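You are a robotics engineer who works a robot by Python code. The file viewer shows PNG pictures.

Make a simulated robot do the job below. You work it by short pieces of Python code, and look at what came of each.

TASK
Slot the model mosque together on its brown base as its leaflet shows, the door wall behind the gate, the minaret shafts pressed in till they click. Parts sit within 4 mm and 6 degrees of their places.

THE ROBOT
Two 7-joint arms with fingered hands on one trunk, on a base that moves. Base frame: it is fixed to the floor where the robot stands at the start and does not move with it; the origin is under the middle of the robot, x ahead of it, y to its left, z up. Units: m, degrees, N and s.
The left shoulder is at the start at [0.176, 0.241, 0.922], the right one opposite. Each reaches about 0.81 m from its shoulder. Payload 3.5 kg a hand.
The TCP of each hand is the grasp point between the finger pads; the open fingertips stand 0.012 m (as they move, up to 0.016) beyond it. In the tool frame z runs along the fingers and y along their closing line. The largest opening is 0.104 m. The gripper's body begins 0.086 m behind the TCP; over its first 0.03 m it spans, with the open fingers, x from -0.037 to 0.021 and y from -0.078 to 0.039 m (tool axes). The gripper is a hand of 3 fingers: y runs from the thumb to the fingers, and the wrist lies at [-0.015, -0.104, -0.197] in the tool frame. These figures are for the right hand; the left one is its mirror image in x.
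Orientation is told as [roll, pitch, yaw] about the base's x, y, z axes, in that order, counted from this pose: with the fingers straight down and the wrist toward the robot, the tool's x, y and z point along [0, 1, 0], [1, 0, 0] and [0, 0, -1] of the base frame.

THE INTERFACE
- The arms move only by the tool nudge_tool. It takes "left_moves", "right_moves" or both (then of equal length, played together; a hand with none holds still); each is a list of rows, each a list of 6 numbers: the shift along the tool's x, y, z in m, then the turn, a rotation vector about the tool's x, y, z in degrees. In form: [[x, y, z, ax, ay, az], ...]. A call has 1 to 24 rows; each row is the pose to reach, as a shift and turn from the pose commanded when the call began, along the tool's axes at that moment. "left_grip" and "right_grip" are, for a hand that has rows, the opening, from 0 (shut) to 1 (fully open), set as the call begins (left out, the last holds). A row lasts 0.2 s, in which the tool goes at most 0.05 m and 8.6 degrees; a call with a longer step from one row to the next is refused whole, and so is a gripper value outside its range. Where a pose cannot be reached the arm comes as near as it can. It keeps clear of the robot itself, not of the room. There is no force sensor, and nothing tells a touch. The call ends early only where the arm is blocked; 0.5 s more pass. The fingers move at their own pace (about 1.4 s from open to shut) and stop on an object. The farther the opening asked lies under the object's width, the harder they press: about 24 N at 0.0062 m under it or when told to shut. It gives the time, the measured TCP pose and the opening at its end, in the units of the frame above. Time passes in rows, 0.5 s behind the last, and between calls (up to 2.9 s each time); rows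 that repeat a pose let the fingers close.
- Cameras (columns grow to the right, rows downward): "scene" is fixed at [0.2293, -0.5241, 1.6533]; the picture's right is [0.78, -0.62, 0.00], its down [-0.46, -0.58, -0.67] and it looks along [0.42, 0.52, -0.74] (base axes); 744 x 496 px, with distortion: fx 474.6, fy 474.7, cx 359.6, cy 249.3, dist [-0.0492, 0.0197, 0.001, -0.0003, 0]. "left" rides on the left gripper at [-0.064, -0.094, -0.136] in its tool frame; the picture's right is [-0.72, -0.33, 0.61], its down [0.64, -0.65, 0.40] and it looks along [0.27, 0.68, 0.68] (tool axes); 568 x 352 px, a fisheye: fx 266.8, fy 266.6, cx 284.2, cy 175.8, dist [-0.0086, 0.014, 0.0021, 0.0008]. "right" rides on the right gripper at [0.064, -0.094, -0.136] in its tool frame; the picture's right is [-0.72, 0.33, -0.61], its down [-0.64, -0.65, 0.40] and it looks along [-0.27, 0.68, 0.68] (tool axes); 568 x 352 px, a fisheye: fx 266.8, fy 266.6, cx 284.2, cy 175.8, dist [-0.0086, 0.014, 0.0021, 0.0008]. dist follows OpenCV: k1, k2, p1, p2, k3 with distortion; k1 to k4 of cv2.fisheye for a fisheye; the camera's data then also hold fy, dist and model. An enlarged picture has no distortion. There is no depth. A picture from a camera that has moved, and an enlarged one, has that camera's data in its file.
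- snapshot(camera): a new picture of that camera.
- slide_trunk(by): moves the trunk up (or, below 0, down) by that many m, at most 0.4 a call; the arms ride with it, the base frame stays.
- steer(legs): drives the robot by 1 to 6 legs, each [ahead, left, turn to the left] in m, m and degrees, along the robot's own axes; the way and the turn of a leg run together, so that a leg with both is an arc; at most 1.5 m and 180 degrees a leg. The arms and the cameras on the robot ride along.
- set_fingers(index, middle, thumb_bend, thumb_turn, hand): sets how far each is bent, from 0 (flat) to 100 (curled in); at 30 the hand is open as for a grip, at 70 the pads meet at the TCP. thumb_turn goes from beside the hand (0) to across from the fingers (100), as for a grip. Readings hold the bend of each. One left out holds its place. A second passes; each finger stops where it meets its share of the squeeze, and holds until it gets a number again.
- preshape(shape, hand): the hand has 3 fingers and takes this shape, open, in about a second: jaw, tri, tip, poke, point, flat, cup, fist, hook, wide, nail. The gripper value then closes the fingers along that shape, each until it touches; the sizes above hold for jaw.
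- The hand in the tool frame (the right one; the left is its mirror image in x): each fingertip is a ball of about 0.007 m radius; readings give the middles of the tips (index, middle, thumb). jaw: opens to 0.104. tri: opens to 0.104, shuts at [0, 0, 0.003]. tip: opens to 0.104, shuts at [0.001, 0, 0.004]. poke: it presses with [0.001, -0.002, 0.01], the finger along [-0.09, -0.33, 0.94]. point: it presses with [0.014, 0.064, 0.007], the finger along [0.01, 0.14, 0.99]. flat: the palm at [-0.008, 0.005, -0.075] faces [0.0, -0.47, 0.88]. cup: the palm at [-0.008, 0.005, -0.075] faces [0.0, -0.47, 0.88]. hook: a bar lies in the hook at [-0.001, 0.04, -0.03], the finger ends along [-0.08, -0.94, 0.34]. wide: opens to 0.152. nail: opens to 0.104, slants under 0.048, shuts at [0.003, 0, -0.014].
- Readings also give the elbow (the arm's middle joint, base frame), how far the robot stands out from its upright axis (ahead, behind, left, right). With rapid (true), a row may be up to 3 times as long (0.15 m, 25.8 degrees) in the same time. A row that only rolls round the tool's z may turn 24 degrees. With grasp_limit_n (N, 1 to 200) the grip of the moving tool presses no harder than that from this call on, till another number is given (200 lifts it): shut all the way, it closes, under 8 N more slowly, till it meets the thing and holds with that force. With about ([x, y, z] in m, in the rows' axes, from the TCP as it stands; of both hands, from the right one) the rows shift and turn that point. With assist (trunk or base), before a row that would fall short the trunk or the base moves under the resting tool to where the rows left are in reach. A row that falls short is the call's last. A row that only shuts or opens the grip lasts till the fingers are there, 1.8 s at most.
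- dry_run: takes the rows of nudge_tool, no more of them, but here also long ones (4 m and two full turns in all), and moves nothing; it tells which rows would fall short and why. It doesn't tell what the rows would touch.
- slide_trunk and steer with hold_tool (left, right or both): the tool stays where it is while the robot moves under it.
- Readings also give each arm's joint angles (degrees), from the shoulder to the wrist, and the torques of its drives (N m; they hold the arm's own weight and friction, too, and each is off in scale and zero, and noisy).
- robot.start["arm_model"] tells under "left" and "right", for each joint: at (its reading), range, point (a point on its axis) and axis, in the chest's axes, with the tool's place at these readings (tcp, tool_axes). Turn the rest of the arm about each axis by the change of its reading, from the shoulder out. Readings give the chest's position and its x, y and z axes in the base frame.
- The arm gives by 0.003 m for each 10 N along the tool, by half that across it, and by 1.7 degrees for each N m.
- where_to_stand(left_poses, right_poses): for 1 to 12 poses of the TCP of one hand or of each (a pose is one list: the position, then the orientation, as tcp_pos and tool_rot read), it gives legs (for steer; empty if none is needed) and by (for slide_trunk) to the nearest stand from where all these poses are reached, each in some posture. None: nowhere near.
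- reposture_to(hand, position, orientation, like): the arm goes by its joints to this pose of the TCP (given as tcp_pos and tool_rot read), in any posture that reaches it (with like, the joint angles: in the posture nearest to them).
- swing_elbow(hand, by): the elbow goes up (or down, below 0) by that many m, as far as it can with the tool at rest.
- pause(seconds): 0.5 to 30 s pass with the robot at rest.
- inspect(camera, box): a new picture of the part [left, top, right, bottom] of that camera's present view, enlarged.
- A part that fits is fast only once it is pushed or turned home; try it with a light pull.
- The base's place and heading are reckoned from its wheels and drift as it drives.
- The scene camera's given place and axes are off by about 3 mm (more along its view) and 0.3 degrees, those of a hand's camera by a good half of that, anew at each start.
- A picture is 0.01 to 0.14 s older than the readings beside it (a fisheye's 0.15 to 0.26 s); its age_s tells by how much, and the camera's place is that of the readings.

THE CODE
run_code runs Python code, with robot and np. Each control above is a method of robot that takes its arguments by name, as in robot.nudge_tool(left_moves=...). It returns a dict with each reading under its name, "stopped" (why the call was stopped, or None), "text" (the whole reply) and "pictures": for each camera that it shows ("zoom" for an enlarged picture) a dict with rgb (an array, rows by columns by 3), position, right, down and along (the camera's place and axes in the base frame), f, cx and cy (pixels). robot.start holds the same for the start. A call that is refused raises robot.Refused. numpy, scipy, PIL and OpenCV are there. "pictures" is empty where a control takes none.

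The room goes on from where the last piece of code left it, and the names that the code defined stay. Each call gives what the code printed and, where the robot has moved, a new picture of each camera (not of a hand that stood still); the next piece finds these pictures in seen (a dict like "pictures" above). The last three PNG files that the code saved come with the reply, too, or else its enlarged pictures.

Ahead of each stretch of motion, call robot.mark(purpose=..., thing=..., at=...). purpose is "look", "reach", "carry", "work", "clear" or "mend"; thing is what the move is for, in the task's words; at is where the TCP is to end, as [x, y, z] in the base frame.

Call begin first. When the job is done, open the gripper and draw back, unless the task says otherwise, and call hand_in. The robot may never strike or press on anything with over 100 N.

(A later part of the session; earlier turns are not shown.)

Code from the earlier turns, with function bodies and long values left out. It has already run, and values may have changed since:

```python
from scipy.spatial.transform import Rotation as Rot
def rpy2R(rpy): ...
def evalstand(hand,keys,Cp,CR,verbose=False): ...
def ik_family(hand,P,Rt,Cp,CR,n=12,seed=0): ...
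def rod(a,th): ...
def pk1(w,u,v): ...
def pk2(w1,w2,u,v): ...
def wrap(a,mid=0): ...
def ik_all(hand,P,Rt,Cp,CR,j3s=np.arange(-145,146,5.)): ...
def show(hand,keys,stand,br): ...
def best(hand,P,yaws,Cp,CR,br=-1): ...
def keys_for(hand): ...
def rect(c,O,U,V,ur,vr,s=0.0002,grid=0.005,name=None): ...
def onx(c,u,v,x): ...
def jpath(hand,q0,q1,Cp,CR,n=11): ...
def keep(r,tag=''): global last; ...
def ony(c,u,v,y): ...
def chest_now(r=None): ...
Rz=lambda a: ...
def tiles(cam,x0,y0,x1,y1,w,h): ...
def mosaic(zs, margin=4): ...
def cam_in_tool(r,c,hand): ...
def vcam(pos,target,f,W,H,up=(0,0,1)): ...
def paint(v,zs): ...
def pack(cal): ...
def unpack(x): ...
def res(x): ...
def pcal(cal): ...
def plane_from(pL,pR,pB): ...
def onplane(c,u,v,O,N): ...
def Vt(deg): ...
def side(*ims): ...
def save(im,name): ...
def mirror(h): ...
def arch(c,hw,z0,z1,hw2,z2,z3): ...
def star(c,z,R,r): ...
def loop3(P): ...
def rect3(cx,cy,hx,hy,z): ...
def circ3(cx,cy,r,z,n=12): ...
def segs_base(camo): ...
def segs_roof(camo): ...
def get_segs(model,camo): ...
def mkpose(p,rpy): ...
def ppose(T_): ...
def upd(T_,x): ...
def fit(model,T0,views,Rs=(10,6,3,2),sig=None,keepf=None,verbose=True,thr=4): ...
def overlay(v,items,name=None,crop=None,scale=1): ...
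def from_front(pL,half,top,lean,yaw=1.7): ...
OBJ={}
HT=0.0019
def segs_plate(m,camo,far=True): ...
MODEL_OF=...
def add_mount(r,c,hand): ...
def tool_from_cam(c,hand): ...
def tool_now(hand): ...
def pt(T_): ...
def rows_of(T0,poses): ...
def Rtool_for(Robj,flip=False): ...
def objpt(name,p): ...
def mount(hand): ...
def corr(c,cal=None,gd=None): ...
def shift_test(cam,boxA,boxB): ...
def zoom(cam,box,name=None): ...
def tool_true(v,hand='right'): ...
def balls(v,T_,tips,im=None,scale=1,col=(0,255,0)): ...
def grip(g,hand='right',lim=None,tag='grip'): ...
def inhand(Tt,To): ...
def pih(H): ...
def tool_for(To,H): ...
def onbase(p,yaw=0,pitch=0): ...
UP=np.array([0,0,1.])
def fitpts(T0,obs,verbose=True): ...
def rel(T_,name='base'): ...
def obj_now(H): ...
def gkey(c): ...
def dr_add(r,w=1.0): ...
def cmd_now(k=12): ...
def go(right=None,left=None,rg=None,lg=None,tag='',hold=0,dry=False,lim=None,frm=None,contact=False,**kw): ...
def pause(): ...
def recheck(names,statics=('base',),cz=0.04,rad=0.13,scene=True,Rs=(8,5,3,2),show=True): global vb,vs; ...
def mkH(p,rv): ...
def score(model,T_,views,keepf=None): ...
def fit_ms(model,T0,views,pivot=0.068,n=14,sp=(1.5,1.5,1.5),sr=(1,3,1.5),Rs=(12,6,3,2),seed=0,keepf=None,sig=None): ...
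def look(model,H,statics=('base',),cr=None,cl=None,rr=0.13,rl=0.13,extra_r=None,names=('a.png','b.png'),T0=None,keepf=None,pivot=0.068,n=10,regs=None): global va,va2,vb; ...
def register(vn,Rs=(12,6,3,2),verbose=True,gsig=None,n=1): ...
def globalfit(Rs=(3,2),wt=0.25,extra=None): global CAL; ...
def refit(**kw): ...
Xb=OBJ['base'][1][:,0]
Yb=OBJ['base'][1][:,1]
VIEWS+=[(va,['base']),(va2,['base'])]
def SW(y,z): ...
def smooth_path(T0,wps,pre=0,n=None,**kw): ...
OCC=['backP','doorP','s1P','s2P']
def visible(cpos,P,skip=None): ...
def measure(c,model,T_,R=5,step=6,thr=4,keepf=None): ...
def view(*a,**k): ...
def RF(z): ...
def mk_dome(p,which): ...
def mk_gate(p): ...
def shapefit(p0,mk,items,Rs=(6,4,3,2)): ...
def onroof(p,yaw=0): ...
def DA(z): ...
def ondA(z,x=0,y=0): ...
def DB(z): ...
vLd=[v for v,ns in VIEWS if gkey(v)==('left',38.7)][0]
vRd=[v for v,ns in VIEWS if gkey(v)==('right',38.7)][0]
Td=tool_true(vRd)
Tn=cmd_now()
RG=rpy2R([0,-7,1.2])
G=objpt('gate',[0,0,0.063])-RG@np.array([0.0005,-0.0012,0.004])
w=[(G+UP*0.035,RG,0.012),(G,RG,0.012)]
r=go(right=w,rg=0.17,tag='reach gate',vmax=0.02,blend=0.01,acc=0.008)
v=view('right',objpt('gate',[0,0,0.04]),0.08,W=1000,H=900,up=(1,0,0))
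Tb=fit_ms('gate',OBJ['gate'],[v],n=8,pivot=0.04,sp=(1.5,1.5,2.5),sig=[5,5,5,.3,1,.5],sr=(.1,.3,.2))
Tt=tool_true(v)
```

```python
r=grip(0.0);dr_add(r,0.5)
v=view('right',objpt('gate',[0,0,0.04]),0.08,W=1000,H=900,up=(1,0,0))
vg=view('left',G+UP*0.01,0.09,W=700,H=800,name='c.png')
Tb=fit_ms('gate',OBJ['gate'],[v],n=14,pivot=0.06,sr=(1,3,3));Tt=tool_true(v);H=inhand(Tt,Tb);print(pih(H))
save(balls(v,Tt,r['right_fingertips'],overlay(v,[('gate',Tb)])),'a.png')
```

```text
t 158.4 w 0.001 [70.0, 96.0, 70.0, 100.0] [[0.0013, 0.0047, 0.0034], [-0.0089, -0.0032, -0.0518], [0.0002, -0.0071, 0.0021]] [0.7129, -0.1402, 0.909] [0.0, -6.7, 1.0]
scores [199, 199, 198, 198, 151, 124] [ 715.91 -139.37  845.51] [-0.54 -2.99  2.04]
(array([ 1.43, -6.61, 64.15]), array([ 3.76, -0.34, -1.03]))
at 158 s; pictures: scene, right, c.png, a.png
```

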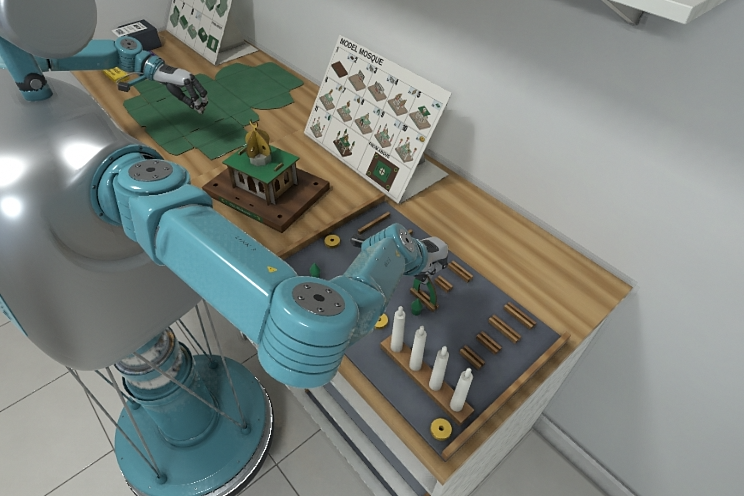

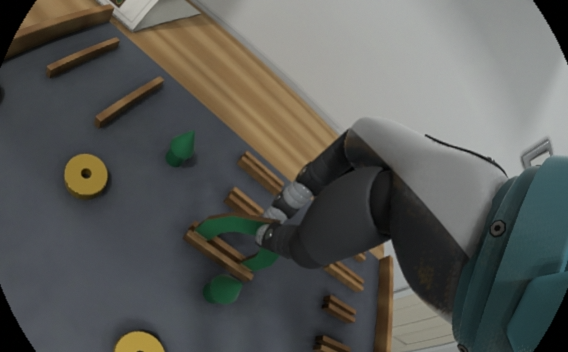

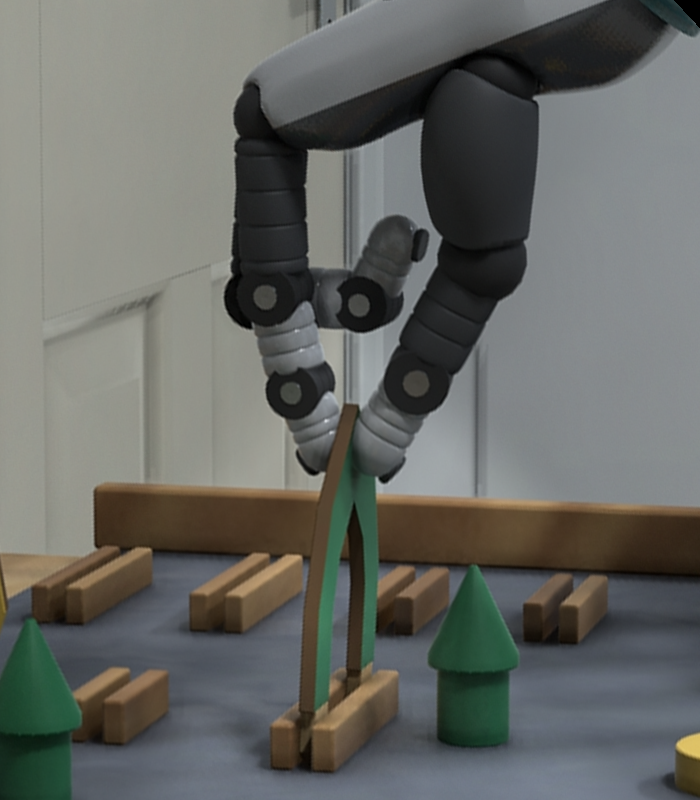

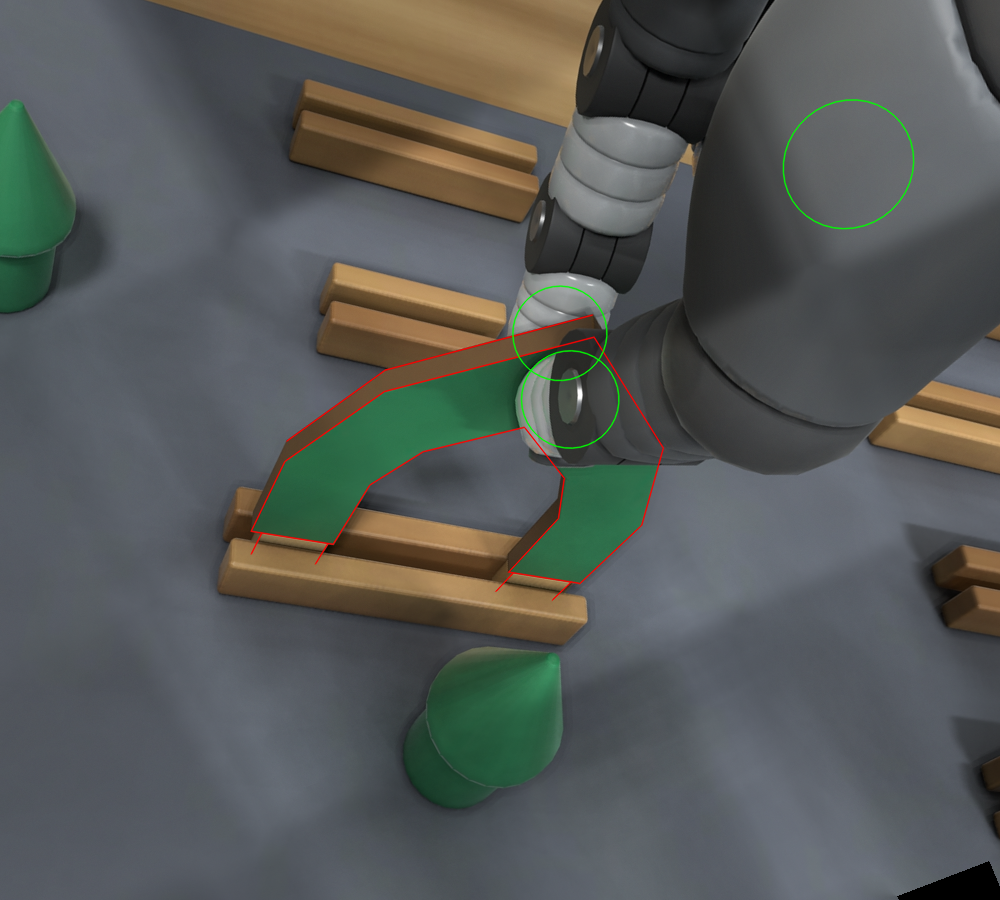

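```python
Hp=mkH([1.4,-7.2,64.5],[4.5,-0.3,-2.0])
Tn=cmd_now()
Ph,Rh=tool_for(onbase([-0.083,0,0.021],pitch=-1.5),Hp)
w=[(Tn[0]+UP*0.022+[-0.001,0,0],Tn[1],0.02),(Tn[0]+UP*0.08,Tn[1]),([0.70,0.14,1.015],rpy2R([0,-3,16])),(Ph+UP*0.085-Xb*0.014-Yb*0.03,Rh),(Ph+UP*0.04-Xb*0.006,Rh,0.035),(Ph,Rh,0.02)]
robot.mark(purpose='carry',thing='gate',at=[float(x) for x in Ph-UP*0.021])
r=go(right=w,tag='carry gate',vmax=0.047,blend=0.04,acc=0.016)
if r:
    pause()
    Tt,To,H=look('gate',Hp,statics=('base','roofP'),regs=('base','roofP'),cr=onbase([-0.075,0.01,0.04])[0],rr=0.12,cl=onbase([-0.04,0.0,0.07])[0],rl=0.12,extra_r=onbase([-0.03,0.08,0.04])[0],pivot=0.062,n=20)
```

```text
right t 162.7 rows 19 at [567.5 358.5 929.7] [ 0.33 -6.15 16.08] err [ 1.3 -0.  -0.3] [-0.05 -0.18  0.05] w 0.0003 q [91.9, 8.4, -107.6, 123.6, 37.3, -97.8, 118.1] tq [11.24, 0.37, 4.76, 1.15, -0.71, -0.13, 0.18]
reg ('right', 163.2) [-0.73 -0.82 -0.12] [0.009 0.009 0.082] 945
reg ('left', 163.2) [-0.21 -0.12 -0.49] [-0.005 -0.043  0.017] 376
scores [184, 184, 184, 184, 184, 125] [563.33 356.57 865.26] [-0.99  1.41 25.22]
   own rel [-85.97  -2.9   21.12] [-0.98  1.4   7.17]
gate [563.84 356.43 864.81] [-1.11  1.39 25.35] [(200, 175, 0.39), (220, 206, 0.3)]
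   both rel [-85.53  -3.19  20.67] [-1.1   1.38  7.3 ]
   in hand [ -1.13 -10.12  64.08] [ 7.45 -1.12 -9.24]
at 163 s; pictures: scene, right, a.png, b.png
```

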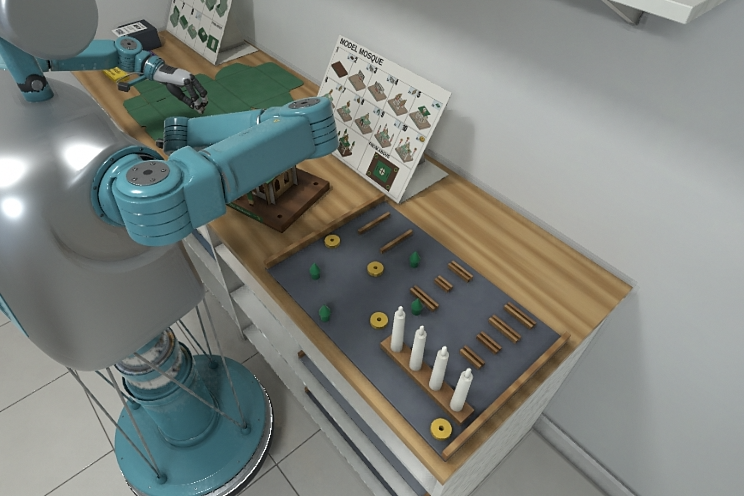

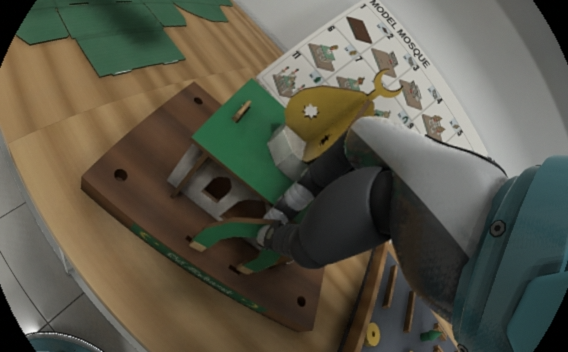

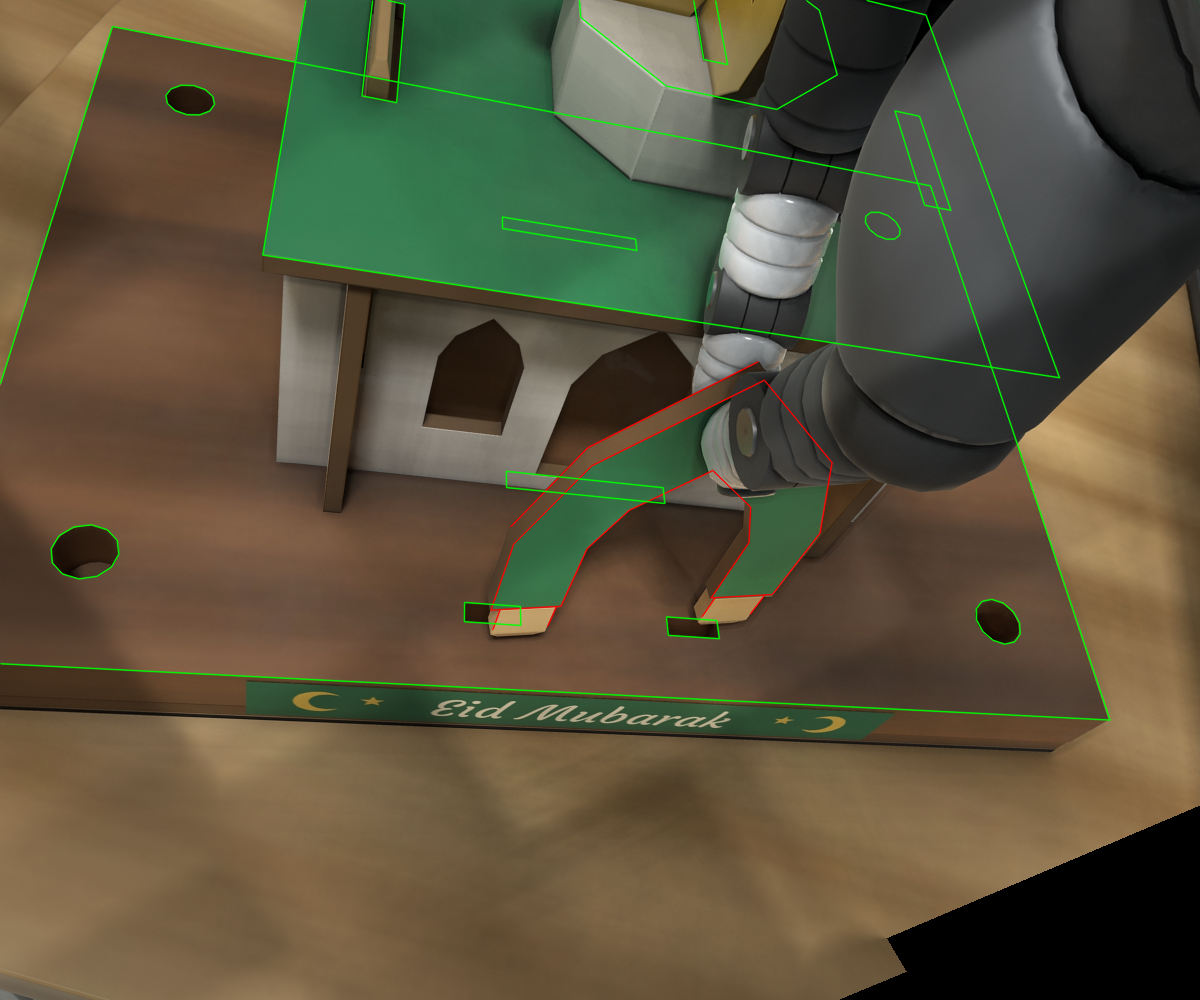

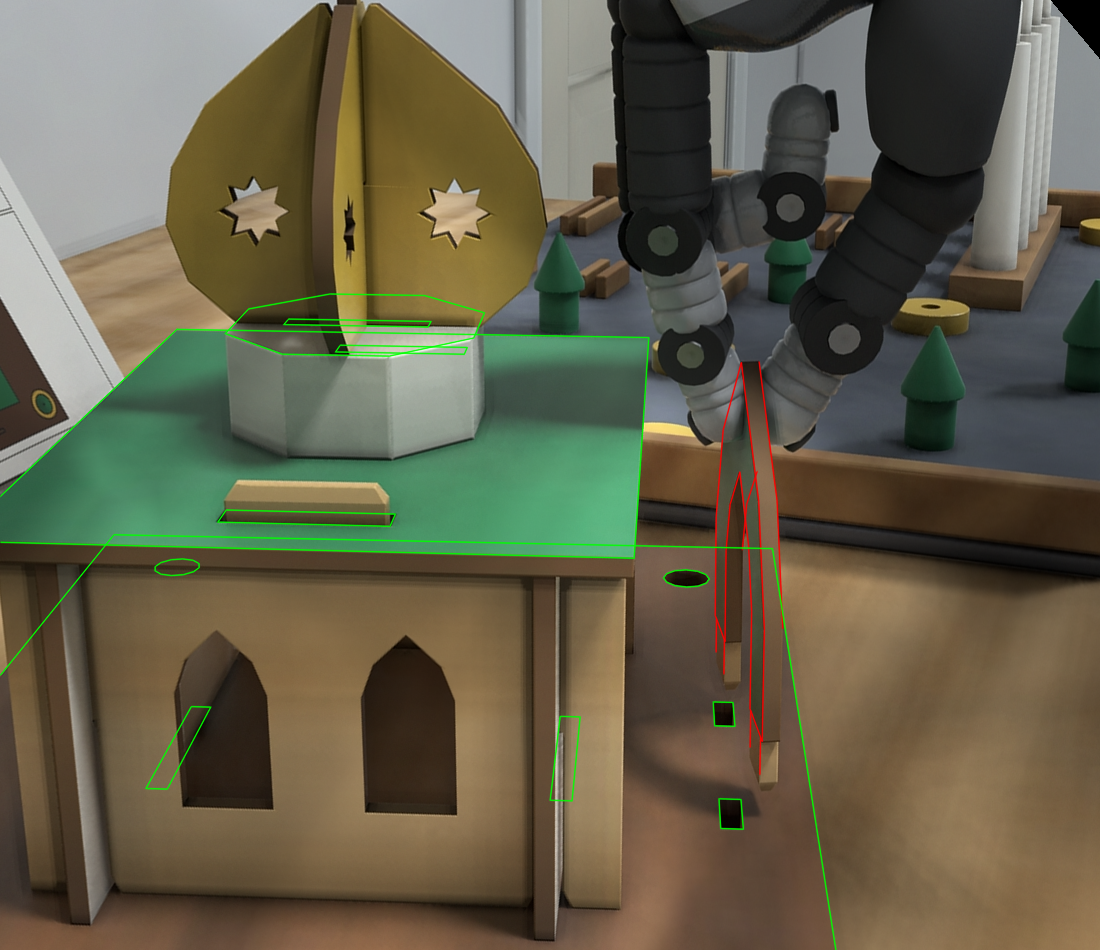

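```python
def GT(z): return tool_for(onbase([-0.082-0.0002,0,z],pitch=-1.0),H)
r=go(right=[GT(0.0175)],frm=Tt,tag='align gate',vmax=0.008,wmax=3,blend=0.0015,acc=0.003)
pause()
Tt,To,H=look('gate',H,statics=('base','roofP'),regs=('base','roofP'),cr=onbase([-0.075,0.01,0.04])[0],rr=0.12,cl=onbase([-0.04,0.0,0.07])[0],rl=0.12,pivot=0.062,n=8,names=(None,'b.png'))
```

```text
right t 164.4 rows 4 at [567.4 360.6 927.4] [ 1.75 -8.31  8.5 ] err [-0.2  0.3  0.7] [-0.14 -0.01 -0.1 ] w 0.0003 q [89.3, 5.3, -107.2, 121.4, 36.3, -104.3, 124.6] tq [11.42, 0.14, 4.79, 1.55, -0.68, -0.34, 0.15]
reg ('right', 164.9) [ 0.08 -0.22 -0.77] [-0.008 -0.063  0.002] 455
reg ('left', 164.9) [-0.02 -0.48 -0.78] [-0.036 -0.029  0.011] 386
scores [184, 183, 183, 183, 183, 183] [566.42 361.01 862.1 ] [-0.07 -0.97 17.7 ]
   own rel [-81.66   0.37  17.96] [-0.06 -0.97 -0.35]
gate [566.68 360.96 861.81] [ 0.05 -0.87 17.84] [(203, 186, 0.38), (222, 157, 0.6)]
   both rel [-81.43   0.24  17.67] [ 0.06 -0.87 -0.2 ]
   in hand [ -1.01 -10.26  64.06] [ 7.64 -0.9  -9.15]
at 165 s; pictures: scene, right, b.png
```

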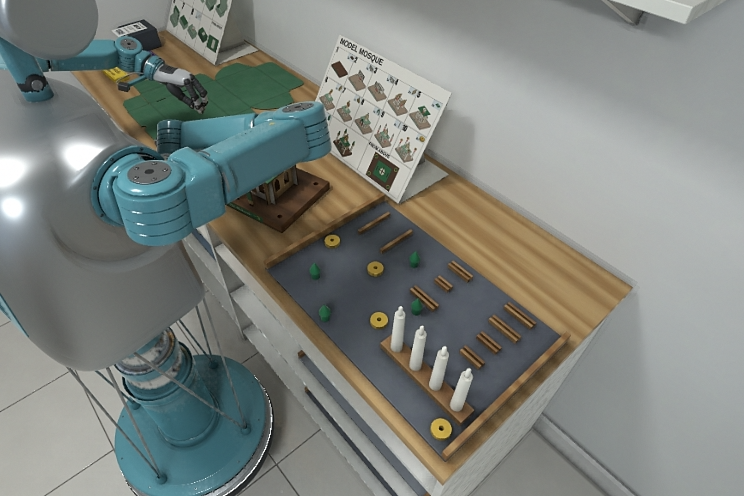

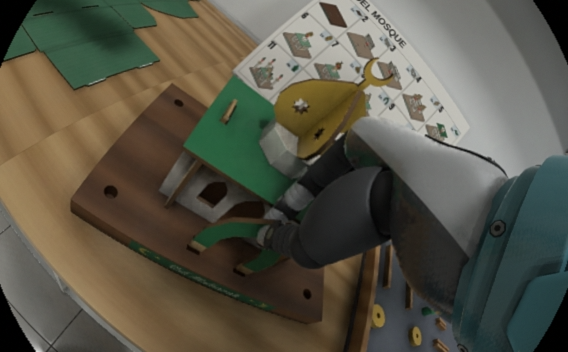

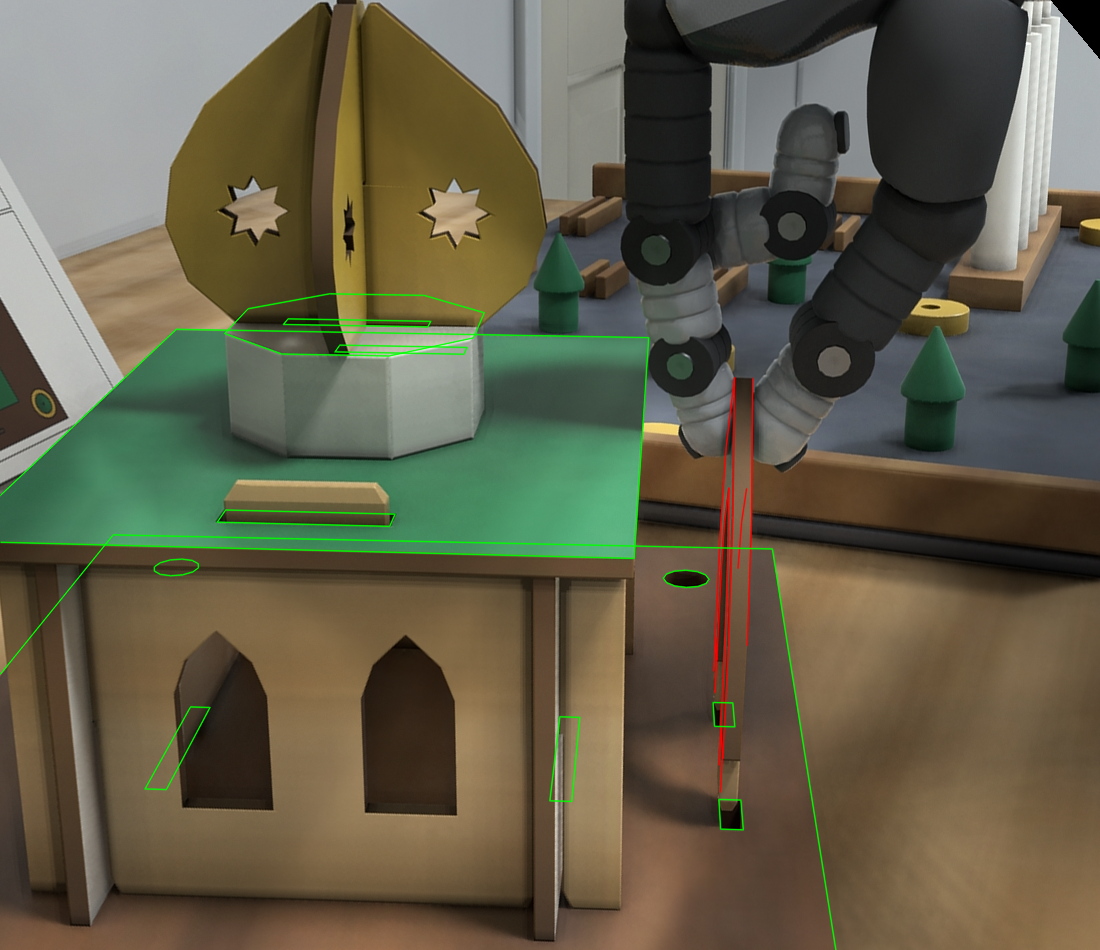

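```python
def GT(z,p): return tool_for(onbase([-0.0823,0,z],pitch=p),H)
w=[GT(0.0145,-1.5)+(0.003,),GT(0.009,-1.8)+(0.003,),GT(0.0002,-2.0)+(0.004,)]
robot.mark(purpose='carry',thing='gate',at=[float(x) for x in w[-1][0]])
r=go(right=w,frm=Tt,tag='insert gate',contact=True,vmax=0.005,wmax=3,blend=0.0015,acc=0.004)
vb=view('left',onbase([-0.07,0.0,0.05])[0],0.07,W=800,H=950,name='b.png')
va=view('right',onbase([-0.075,0.0,0.03])[0],0.08,W=900,H=700,name='a.png',up=Xb)
```

```text
right t 166.4 rows 6 at [568.1 360.6 916.7] [ 2.42 -9.79  8.68] err [2.7 1.  6.9] [ 0.6  -0.26  0.04] w 0.0013 q [87.8, 5.0, -109.4, 121.1, 32.7, -104.3, 125.9] tq [5.19, -0.19, 0.26, 0.99, 1.25, 0.88, -0.01]
at 166 s; pictures: scene, right, b.png, a.png
```

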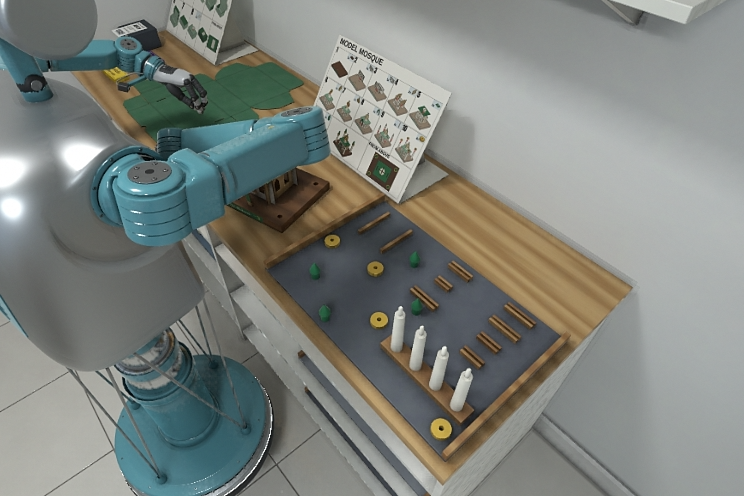

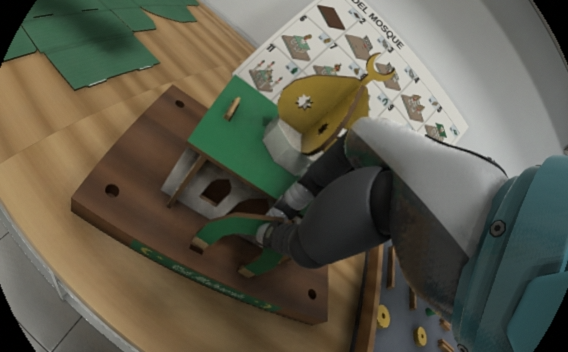

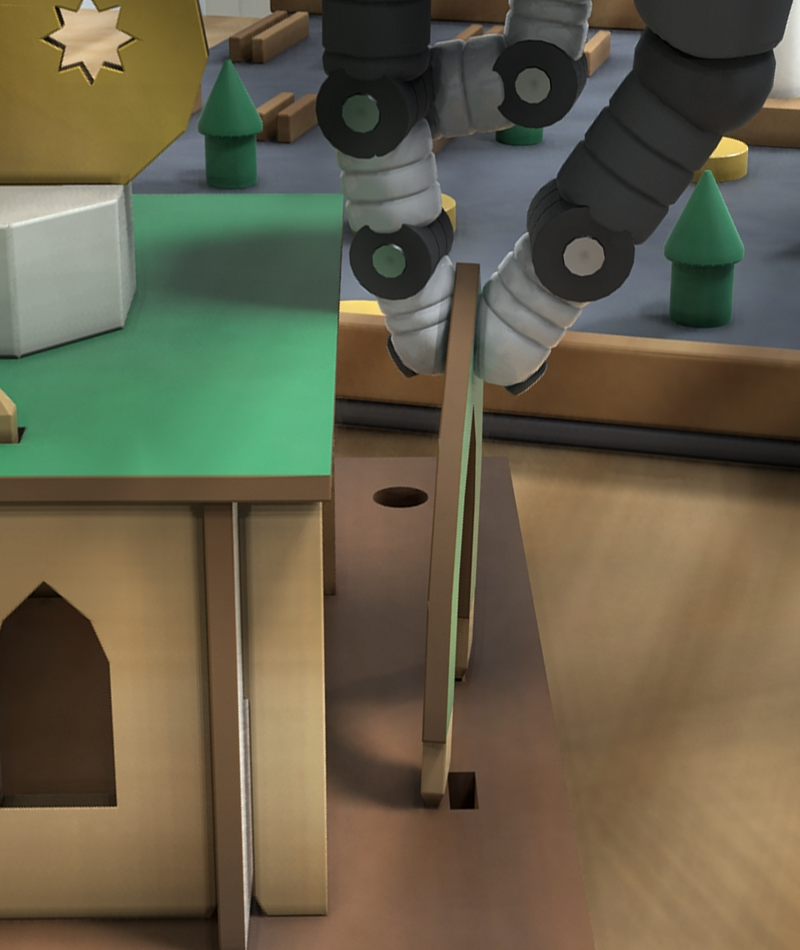

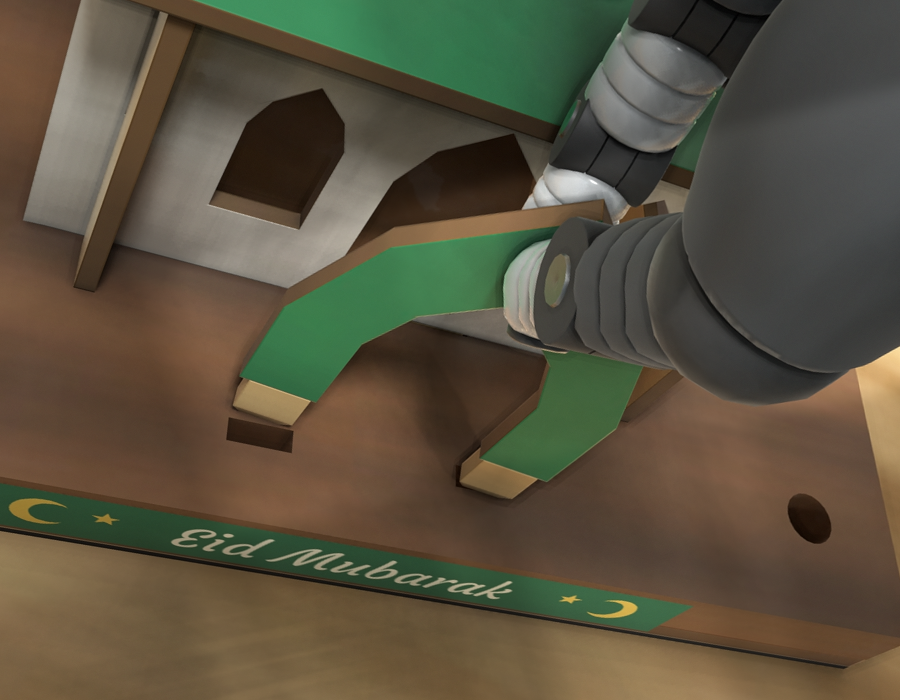

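```python
Tn=cmd_now();print(pt(Tn))
robot.mark(purpose='mend',thing='gate',at=[float(x) for x in Tn[0]+UP*0.018])
r=go(right=[(Tn[0]+UP*0.018,Tn[1])],tag='back off gate',vmax=0.01,acc=0.008)
pause();print(last['right_fingertips'])
Hg=(H[0]+[0,0.003,-0.003],Rot.from_rotvec(np.radians([-3,0,8])).as_matrix()@H[1])
Tt,To,H2=look('gate',Hg,statics=('base','roofP'),regs=('base','roofP'),cr=onbase([-0.075,0.01,0.04])[0],rr=0.12,cl=onbase([-0.04,0.0,0.07])[0],rl=0.12,pivot=0.062,n=25)
```

```text
(array([564.4, 359.6, 909.5]), array([ 2.  , -9.37,  8.72]))
right t 167.3 rows 3 at [566.  358.9 927.7] [ 2.12 -9.3   8.75] err [ 1.6 -0.7  0.2] [0.11 0.08 0.05] w 0.0011 q [88.7, 5.5, -107.5, 122.4, 34.5, -105.3, 124.9] tq [11.66, -0.15, 5.12, 1.44, -0.56, -0.34, 0.13]
[[0.0011, 0.0057, 0.004], [-0.0095, -0.0023, -0.0582], [0.0006, -0.0054, 0.0013]]
reg ('right', 167.8) [ 0.08 -0.43 -0.62] [ 0.022 -0.056  0.033] 483
reg ('left', 167.8) [-0.13 -0.14 -0.42] [-0.005 -0.038  0.013] 376
scores [192, 192, 192, 192, 192, 192] [565.57 359.14 868.72] [-1.53 -0.47 11.72]
   own rel [-83.05  -1.15  24.58] [-1.53 -0.48 -6.32]
gate [565.73 359.09 868.52] [-1.55 -0.48 11.65] [(213, 204, 0.38), (223, 203, 0.11)]
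   both rel [-82.91  -1.25  24.39] [-1.54 -0.48 -6.4 ]
   in hand [ -1.67 -10.03  57.82] [ 8.92 -3.42 -2.82]
at 168 s; pictures: scene, right, a.png, b.png
```

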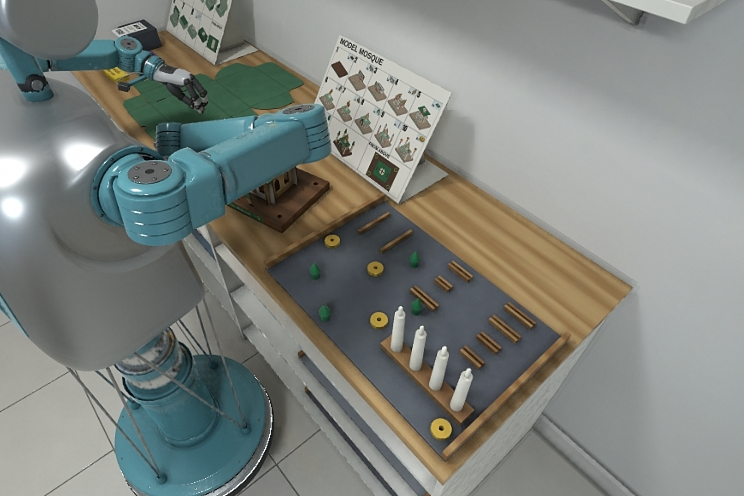

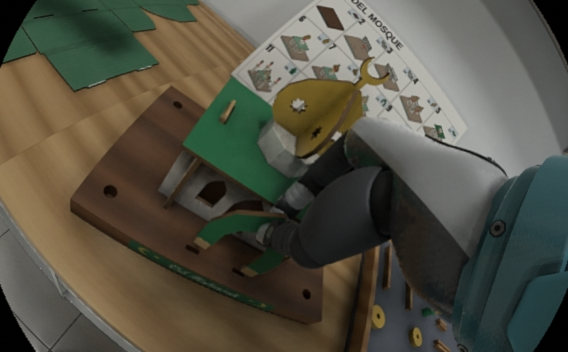

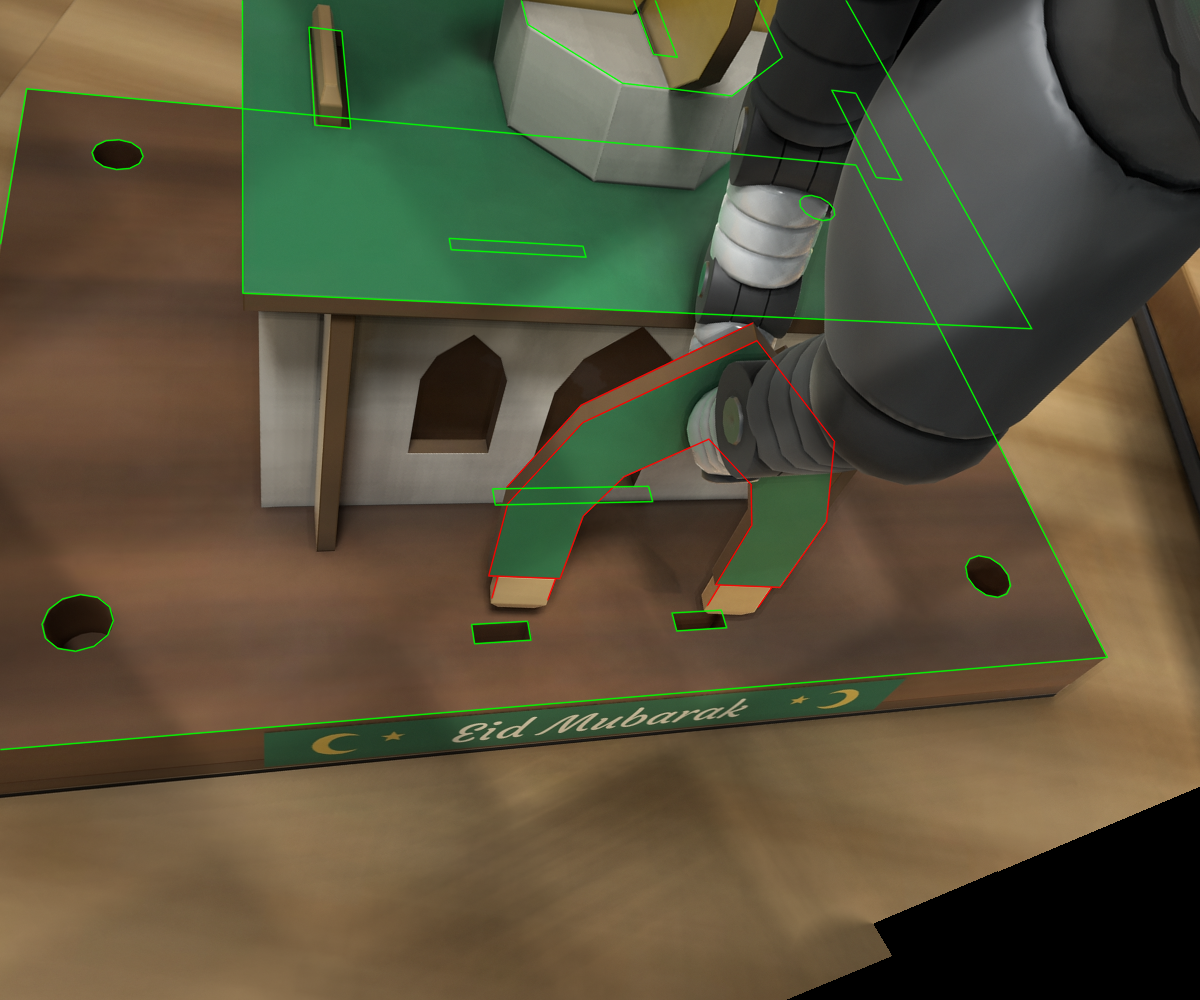

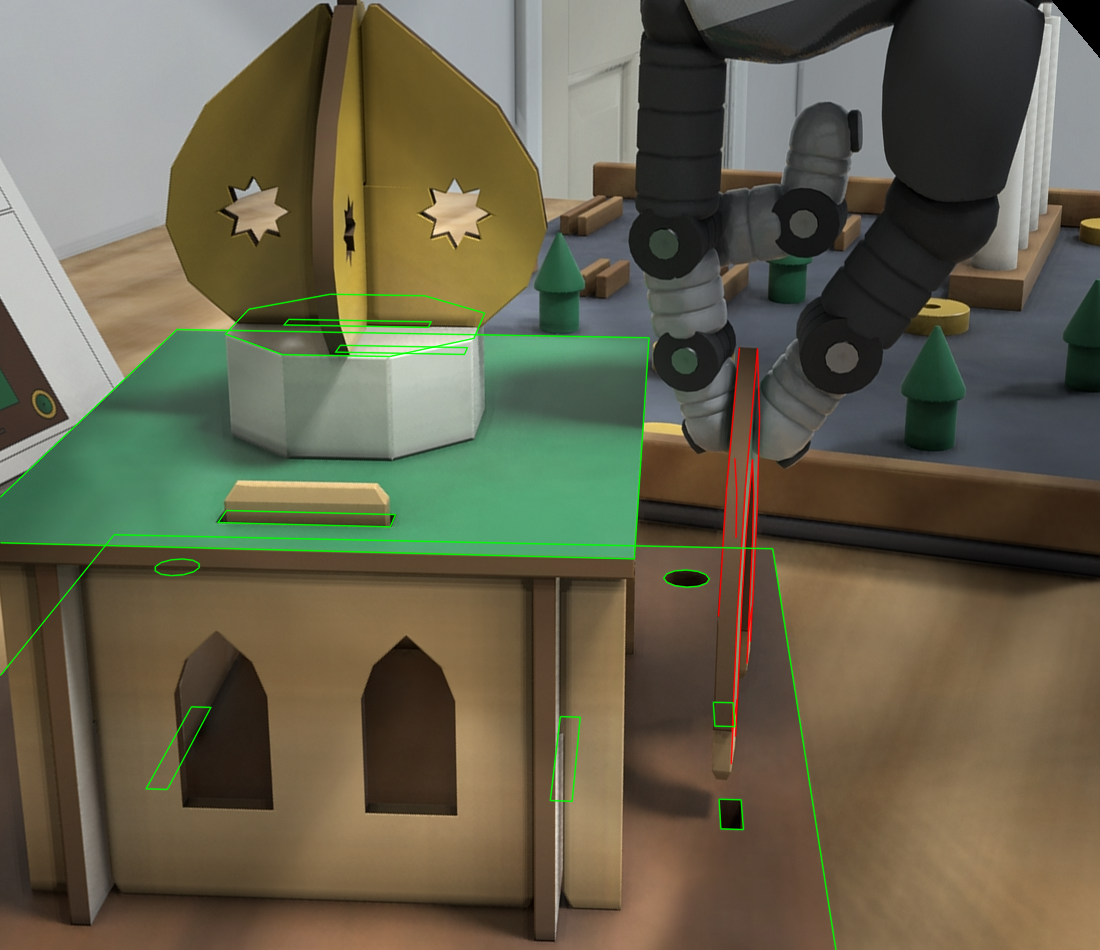

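```python
H=H2
vt=view('left',To[0]+To[1]@[0,0.024,-0.008],0.016,W=600,H=700,tile=30)
vr=view('right',To[0]+To[1]@[0,0.0,-0.008],0.045,W=1000,H=500,tile=50,up=Xb)
a1=rect(corr(vt),To[0]+To[1]@[0,0.030,0],-To[1][:,0],To[1][:,2],(-0.008,0.008),(-0.02,0.005),s=0.00004,grid=0.001)
a2=rect(corr(vr),To[0]+To[1]@[-HT,0.024,0],-To[1][:,1],To[1][:,2],(-0.012,0.012),(-0.02,0.005),s=0.00004,grid=0.001)
save(side(a1,a2),'a.png')
```

```text
at 168 s; pictures: a.png
```

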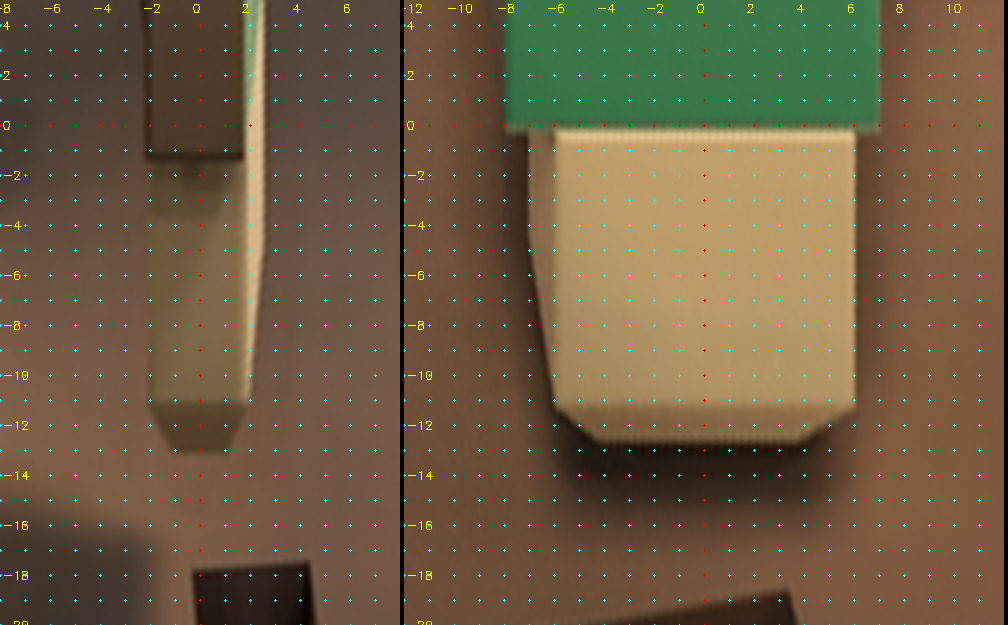

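```python
HT=0.002
def GT(z,p=-2.0,dx=0): return tool_for(onbase([-0.0825+dx,0,z],pitch=p),H)
robot.mark(purpose='mend',thing='gate',at=[float(x) for x in GT(0)[0]])
r=go(right=[GT(0.0195,dx=-0.0003)+(0.008,),GT(0.0155,dx=-0.0003)+(0.002,)],frm=Tt,tag='align gate',vmax=0.008,wmax=3,blend=0.001,acc=0.003)
pause()
Tt,To,H=look('gate',H,statics=('base','roofP'),regs=('base','roofP'),cr=onbase([-0.075,0.01,0.04])[0],rr=0.12,cl=onbase([-0.04,0.0,0.07])[0],rl=0.12,pivot=0.055,n=8,names=(None,None))
for s in (1,-1): print('tip',OBJ['base'][1].T@(To[0]+To[1]@[0,0.024*s,-0.014]-OBJ['base'][0])*1000)
vt=view('left',onbase([-0.082,0,0.008])[0],0.022,W=600,H=900,tile=35,name='b.png')
```

```text
right t 169.3 rows 6 at [563.7 358.2 919.2] [  3.62 -10.77  14.69] err [-1.1 -0.   0.4] [-0.14 -0.05 -0.23] w 0.0011 q [89.2, 7.7, -111.7, 125.1, 28.6, -100.1, 124.0] tq [10.9, -0.81, 4.64, 1.4, -0.68, -0.28, 0.17]
reg ('right', 169.8) [ 0.02  0.28 -0.91] [ 0.039 -0.079 -0.016] 507
reg ('left', 169.8) [-0.07 -0.49 -0.76] [-0.037 -0.035  0.012] 395
scores [198, 198, 198, 198, 198, 198] [564.08 360.74 860.12] [-0.22 -2.13 17.78]
   own rel [-83.97   0.83  15.98] [-0.21 -2.13 -0.27]
gate [564.45 360.69 859.71] [-0.18 -2.04 17.82] [(207, 199, 0.24), (211, 152, 0.21)]
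   both rel [-83.63   0.67  15.57] [-0.18 -2.05 -0.23]
   in hand [-1.76 -9.94 57.87] [ 8.9  -3.45 -2.86]
tip [-83.0318  24.6284   1.5078]
tip [-83.23   -23.371    1.6547]
at 170 s; pictures: scene, right, b.png
```

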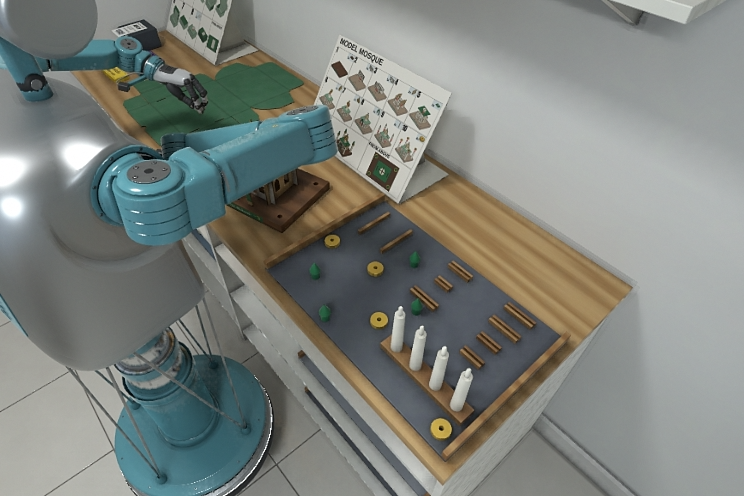

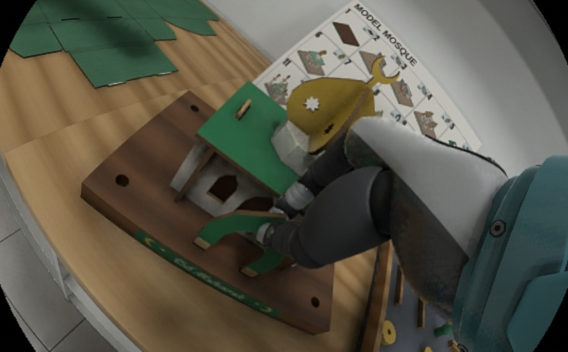

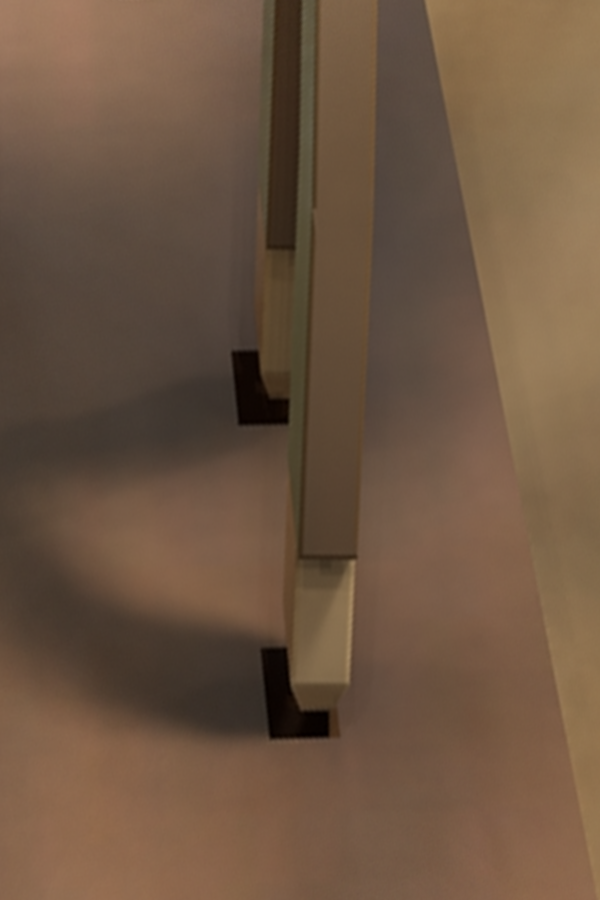

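```python
def shift(d,tag='shift',hold=0,speed=0.003,contact=False,rg=None):
    Tn=tool_now('right');return go(right=[(Tn[0]+np.array(d),Tn[1])],frm=Tn,tag=tag,vmax=speed,acc=0.004,hold=hold,contact=contact,rg=rg)
r=shift(Xb*0.0009-Yb*0.0005-UP*0.0004);pause()
Tt,To,H=look('gate',H,statics=('base','roofP'),regs=('base','roofP'),cr=onbase([-0.075,0.01,0.04])[0],rr=0.12,cl=onbase([-0.04,0.0,0.07])[0],rl=0.12,pivot=0.055,n=4,names=(None,None))
for s in (1,-1): print('tip',OBJ['base'][1].T@(To[0]+To[1]@[0,0.024*s,-0.014]-OBJ['base'][0])*1000)
vt=view('left',onbase([-0.082,0,0.008])[0],0.022,W=600,H=900,tile=35,name='b.png')
```

```text
right t 170.3 rows 1 at [565.1 358.5 917.8] [  3.66 -10.81  14.54] err [ 0.4  0.5 -0.9] [ 0.06 -0.03 -0.14] w 0.0011 q [89.2, 7.9, -111.7, 124.9, 28.5, -99.8, 123.8] tq [10.96, -0.73, 4.63, 1.29, -0.71, -0.2, 0.11]
reg ('right', 170.8) [ 0.33 -0.09 -0.57] [-0.048 -0.077  0.072] 513
reg ('left', 170.8) [-0.11 -0.49 -0.73] [-0.035 -0.032  0.012] 392
scores [192, 192, 192, 192] [565.88 360.78 858.69] [-0.19 -1.98 17.81]
   own rel [-82.24   0.31  14.55] [-0.18 -1.99 -0.24]
gate [565.94 360.77 858.67] [-0.22 -2.02 17.84] [(202, 197, 0.13), (210, 148, 0.23)]
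   both rel [-82.19   0.29  14.53] [-0.21 -2.03 -0.2 ]
   in hand [-1.78 -9.99 57.87] [ 8.92 -3.46 -2.91]
tip [-81.6033  24.2407   0.4517]
tip [-81.7802 -23.7587   0.6278]
at 171 s; pictures: scene, b.png
```

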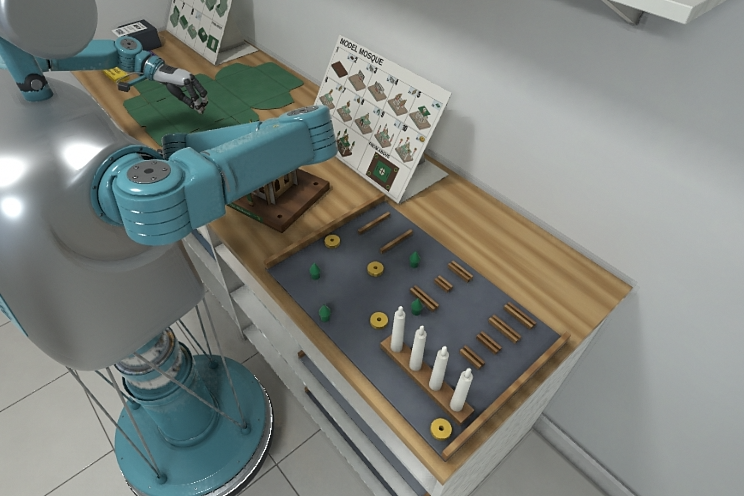

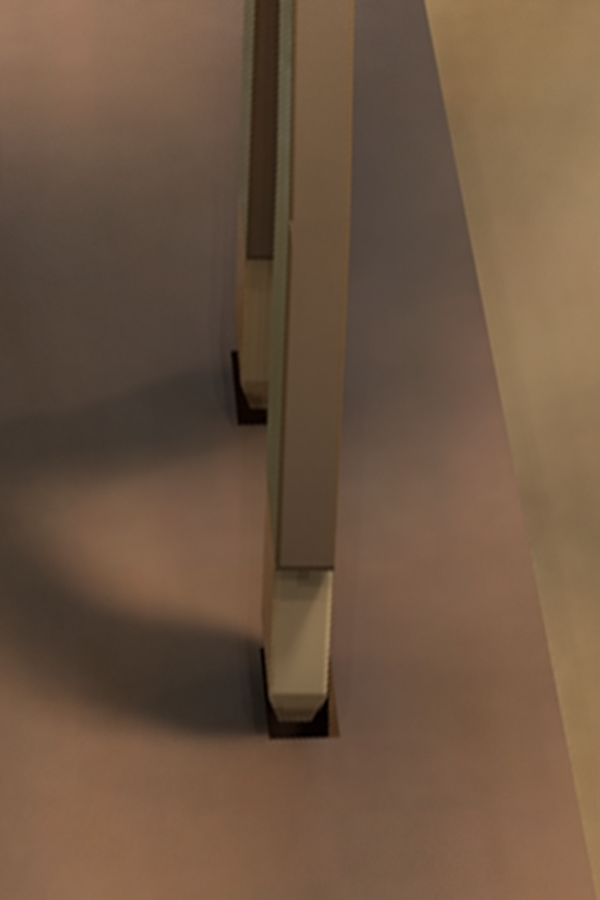

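```python
robot.mark(purpose='carry',thing='gate',at=[float(x) for x in GT(0)[0]])
r=shift(-Xb*0.0004-UP*0.0045,speed=0.002,contact=True)
vt=view('left',onbase([-0.082,0,0.008])[0],0.022,W=600,H=900,tile=35,name='b.png')
```

```text
right t 171.6 rows 3 at [565.2 358.8 914.1] [  3.58 -10.81  14.66] err [0.7 0.2 0.8] [-0.09 -0.04  0.08] w 0.0011 q [88.8, 7.8, -112.2, 124.7, 27.9, -99.8, 124.0] tq [10.82, -0.84, 4.63, 1.73, -0.69, -0.31, 0.19]
at 172 s; pictures: scene, right, b.png
```

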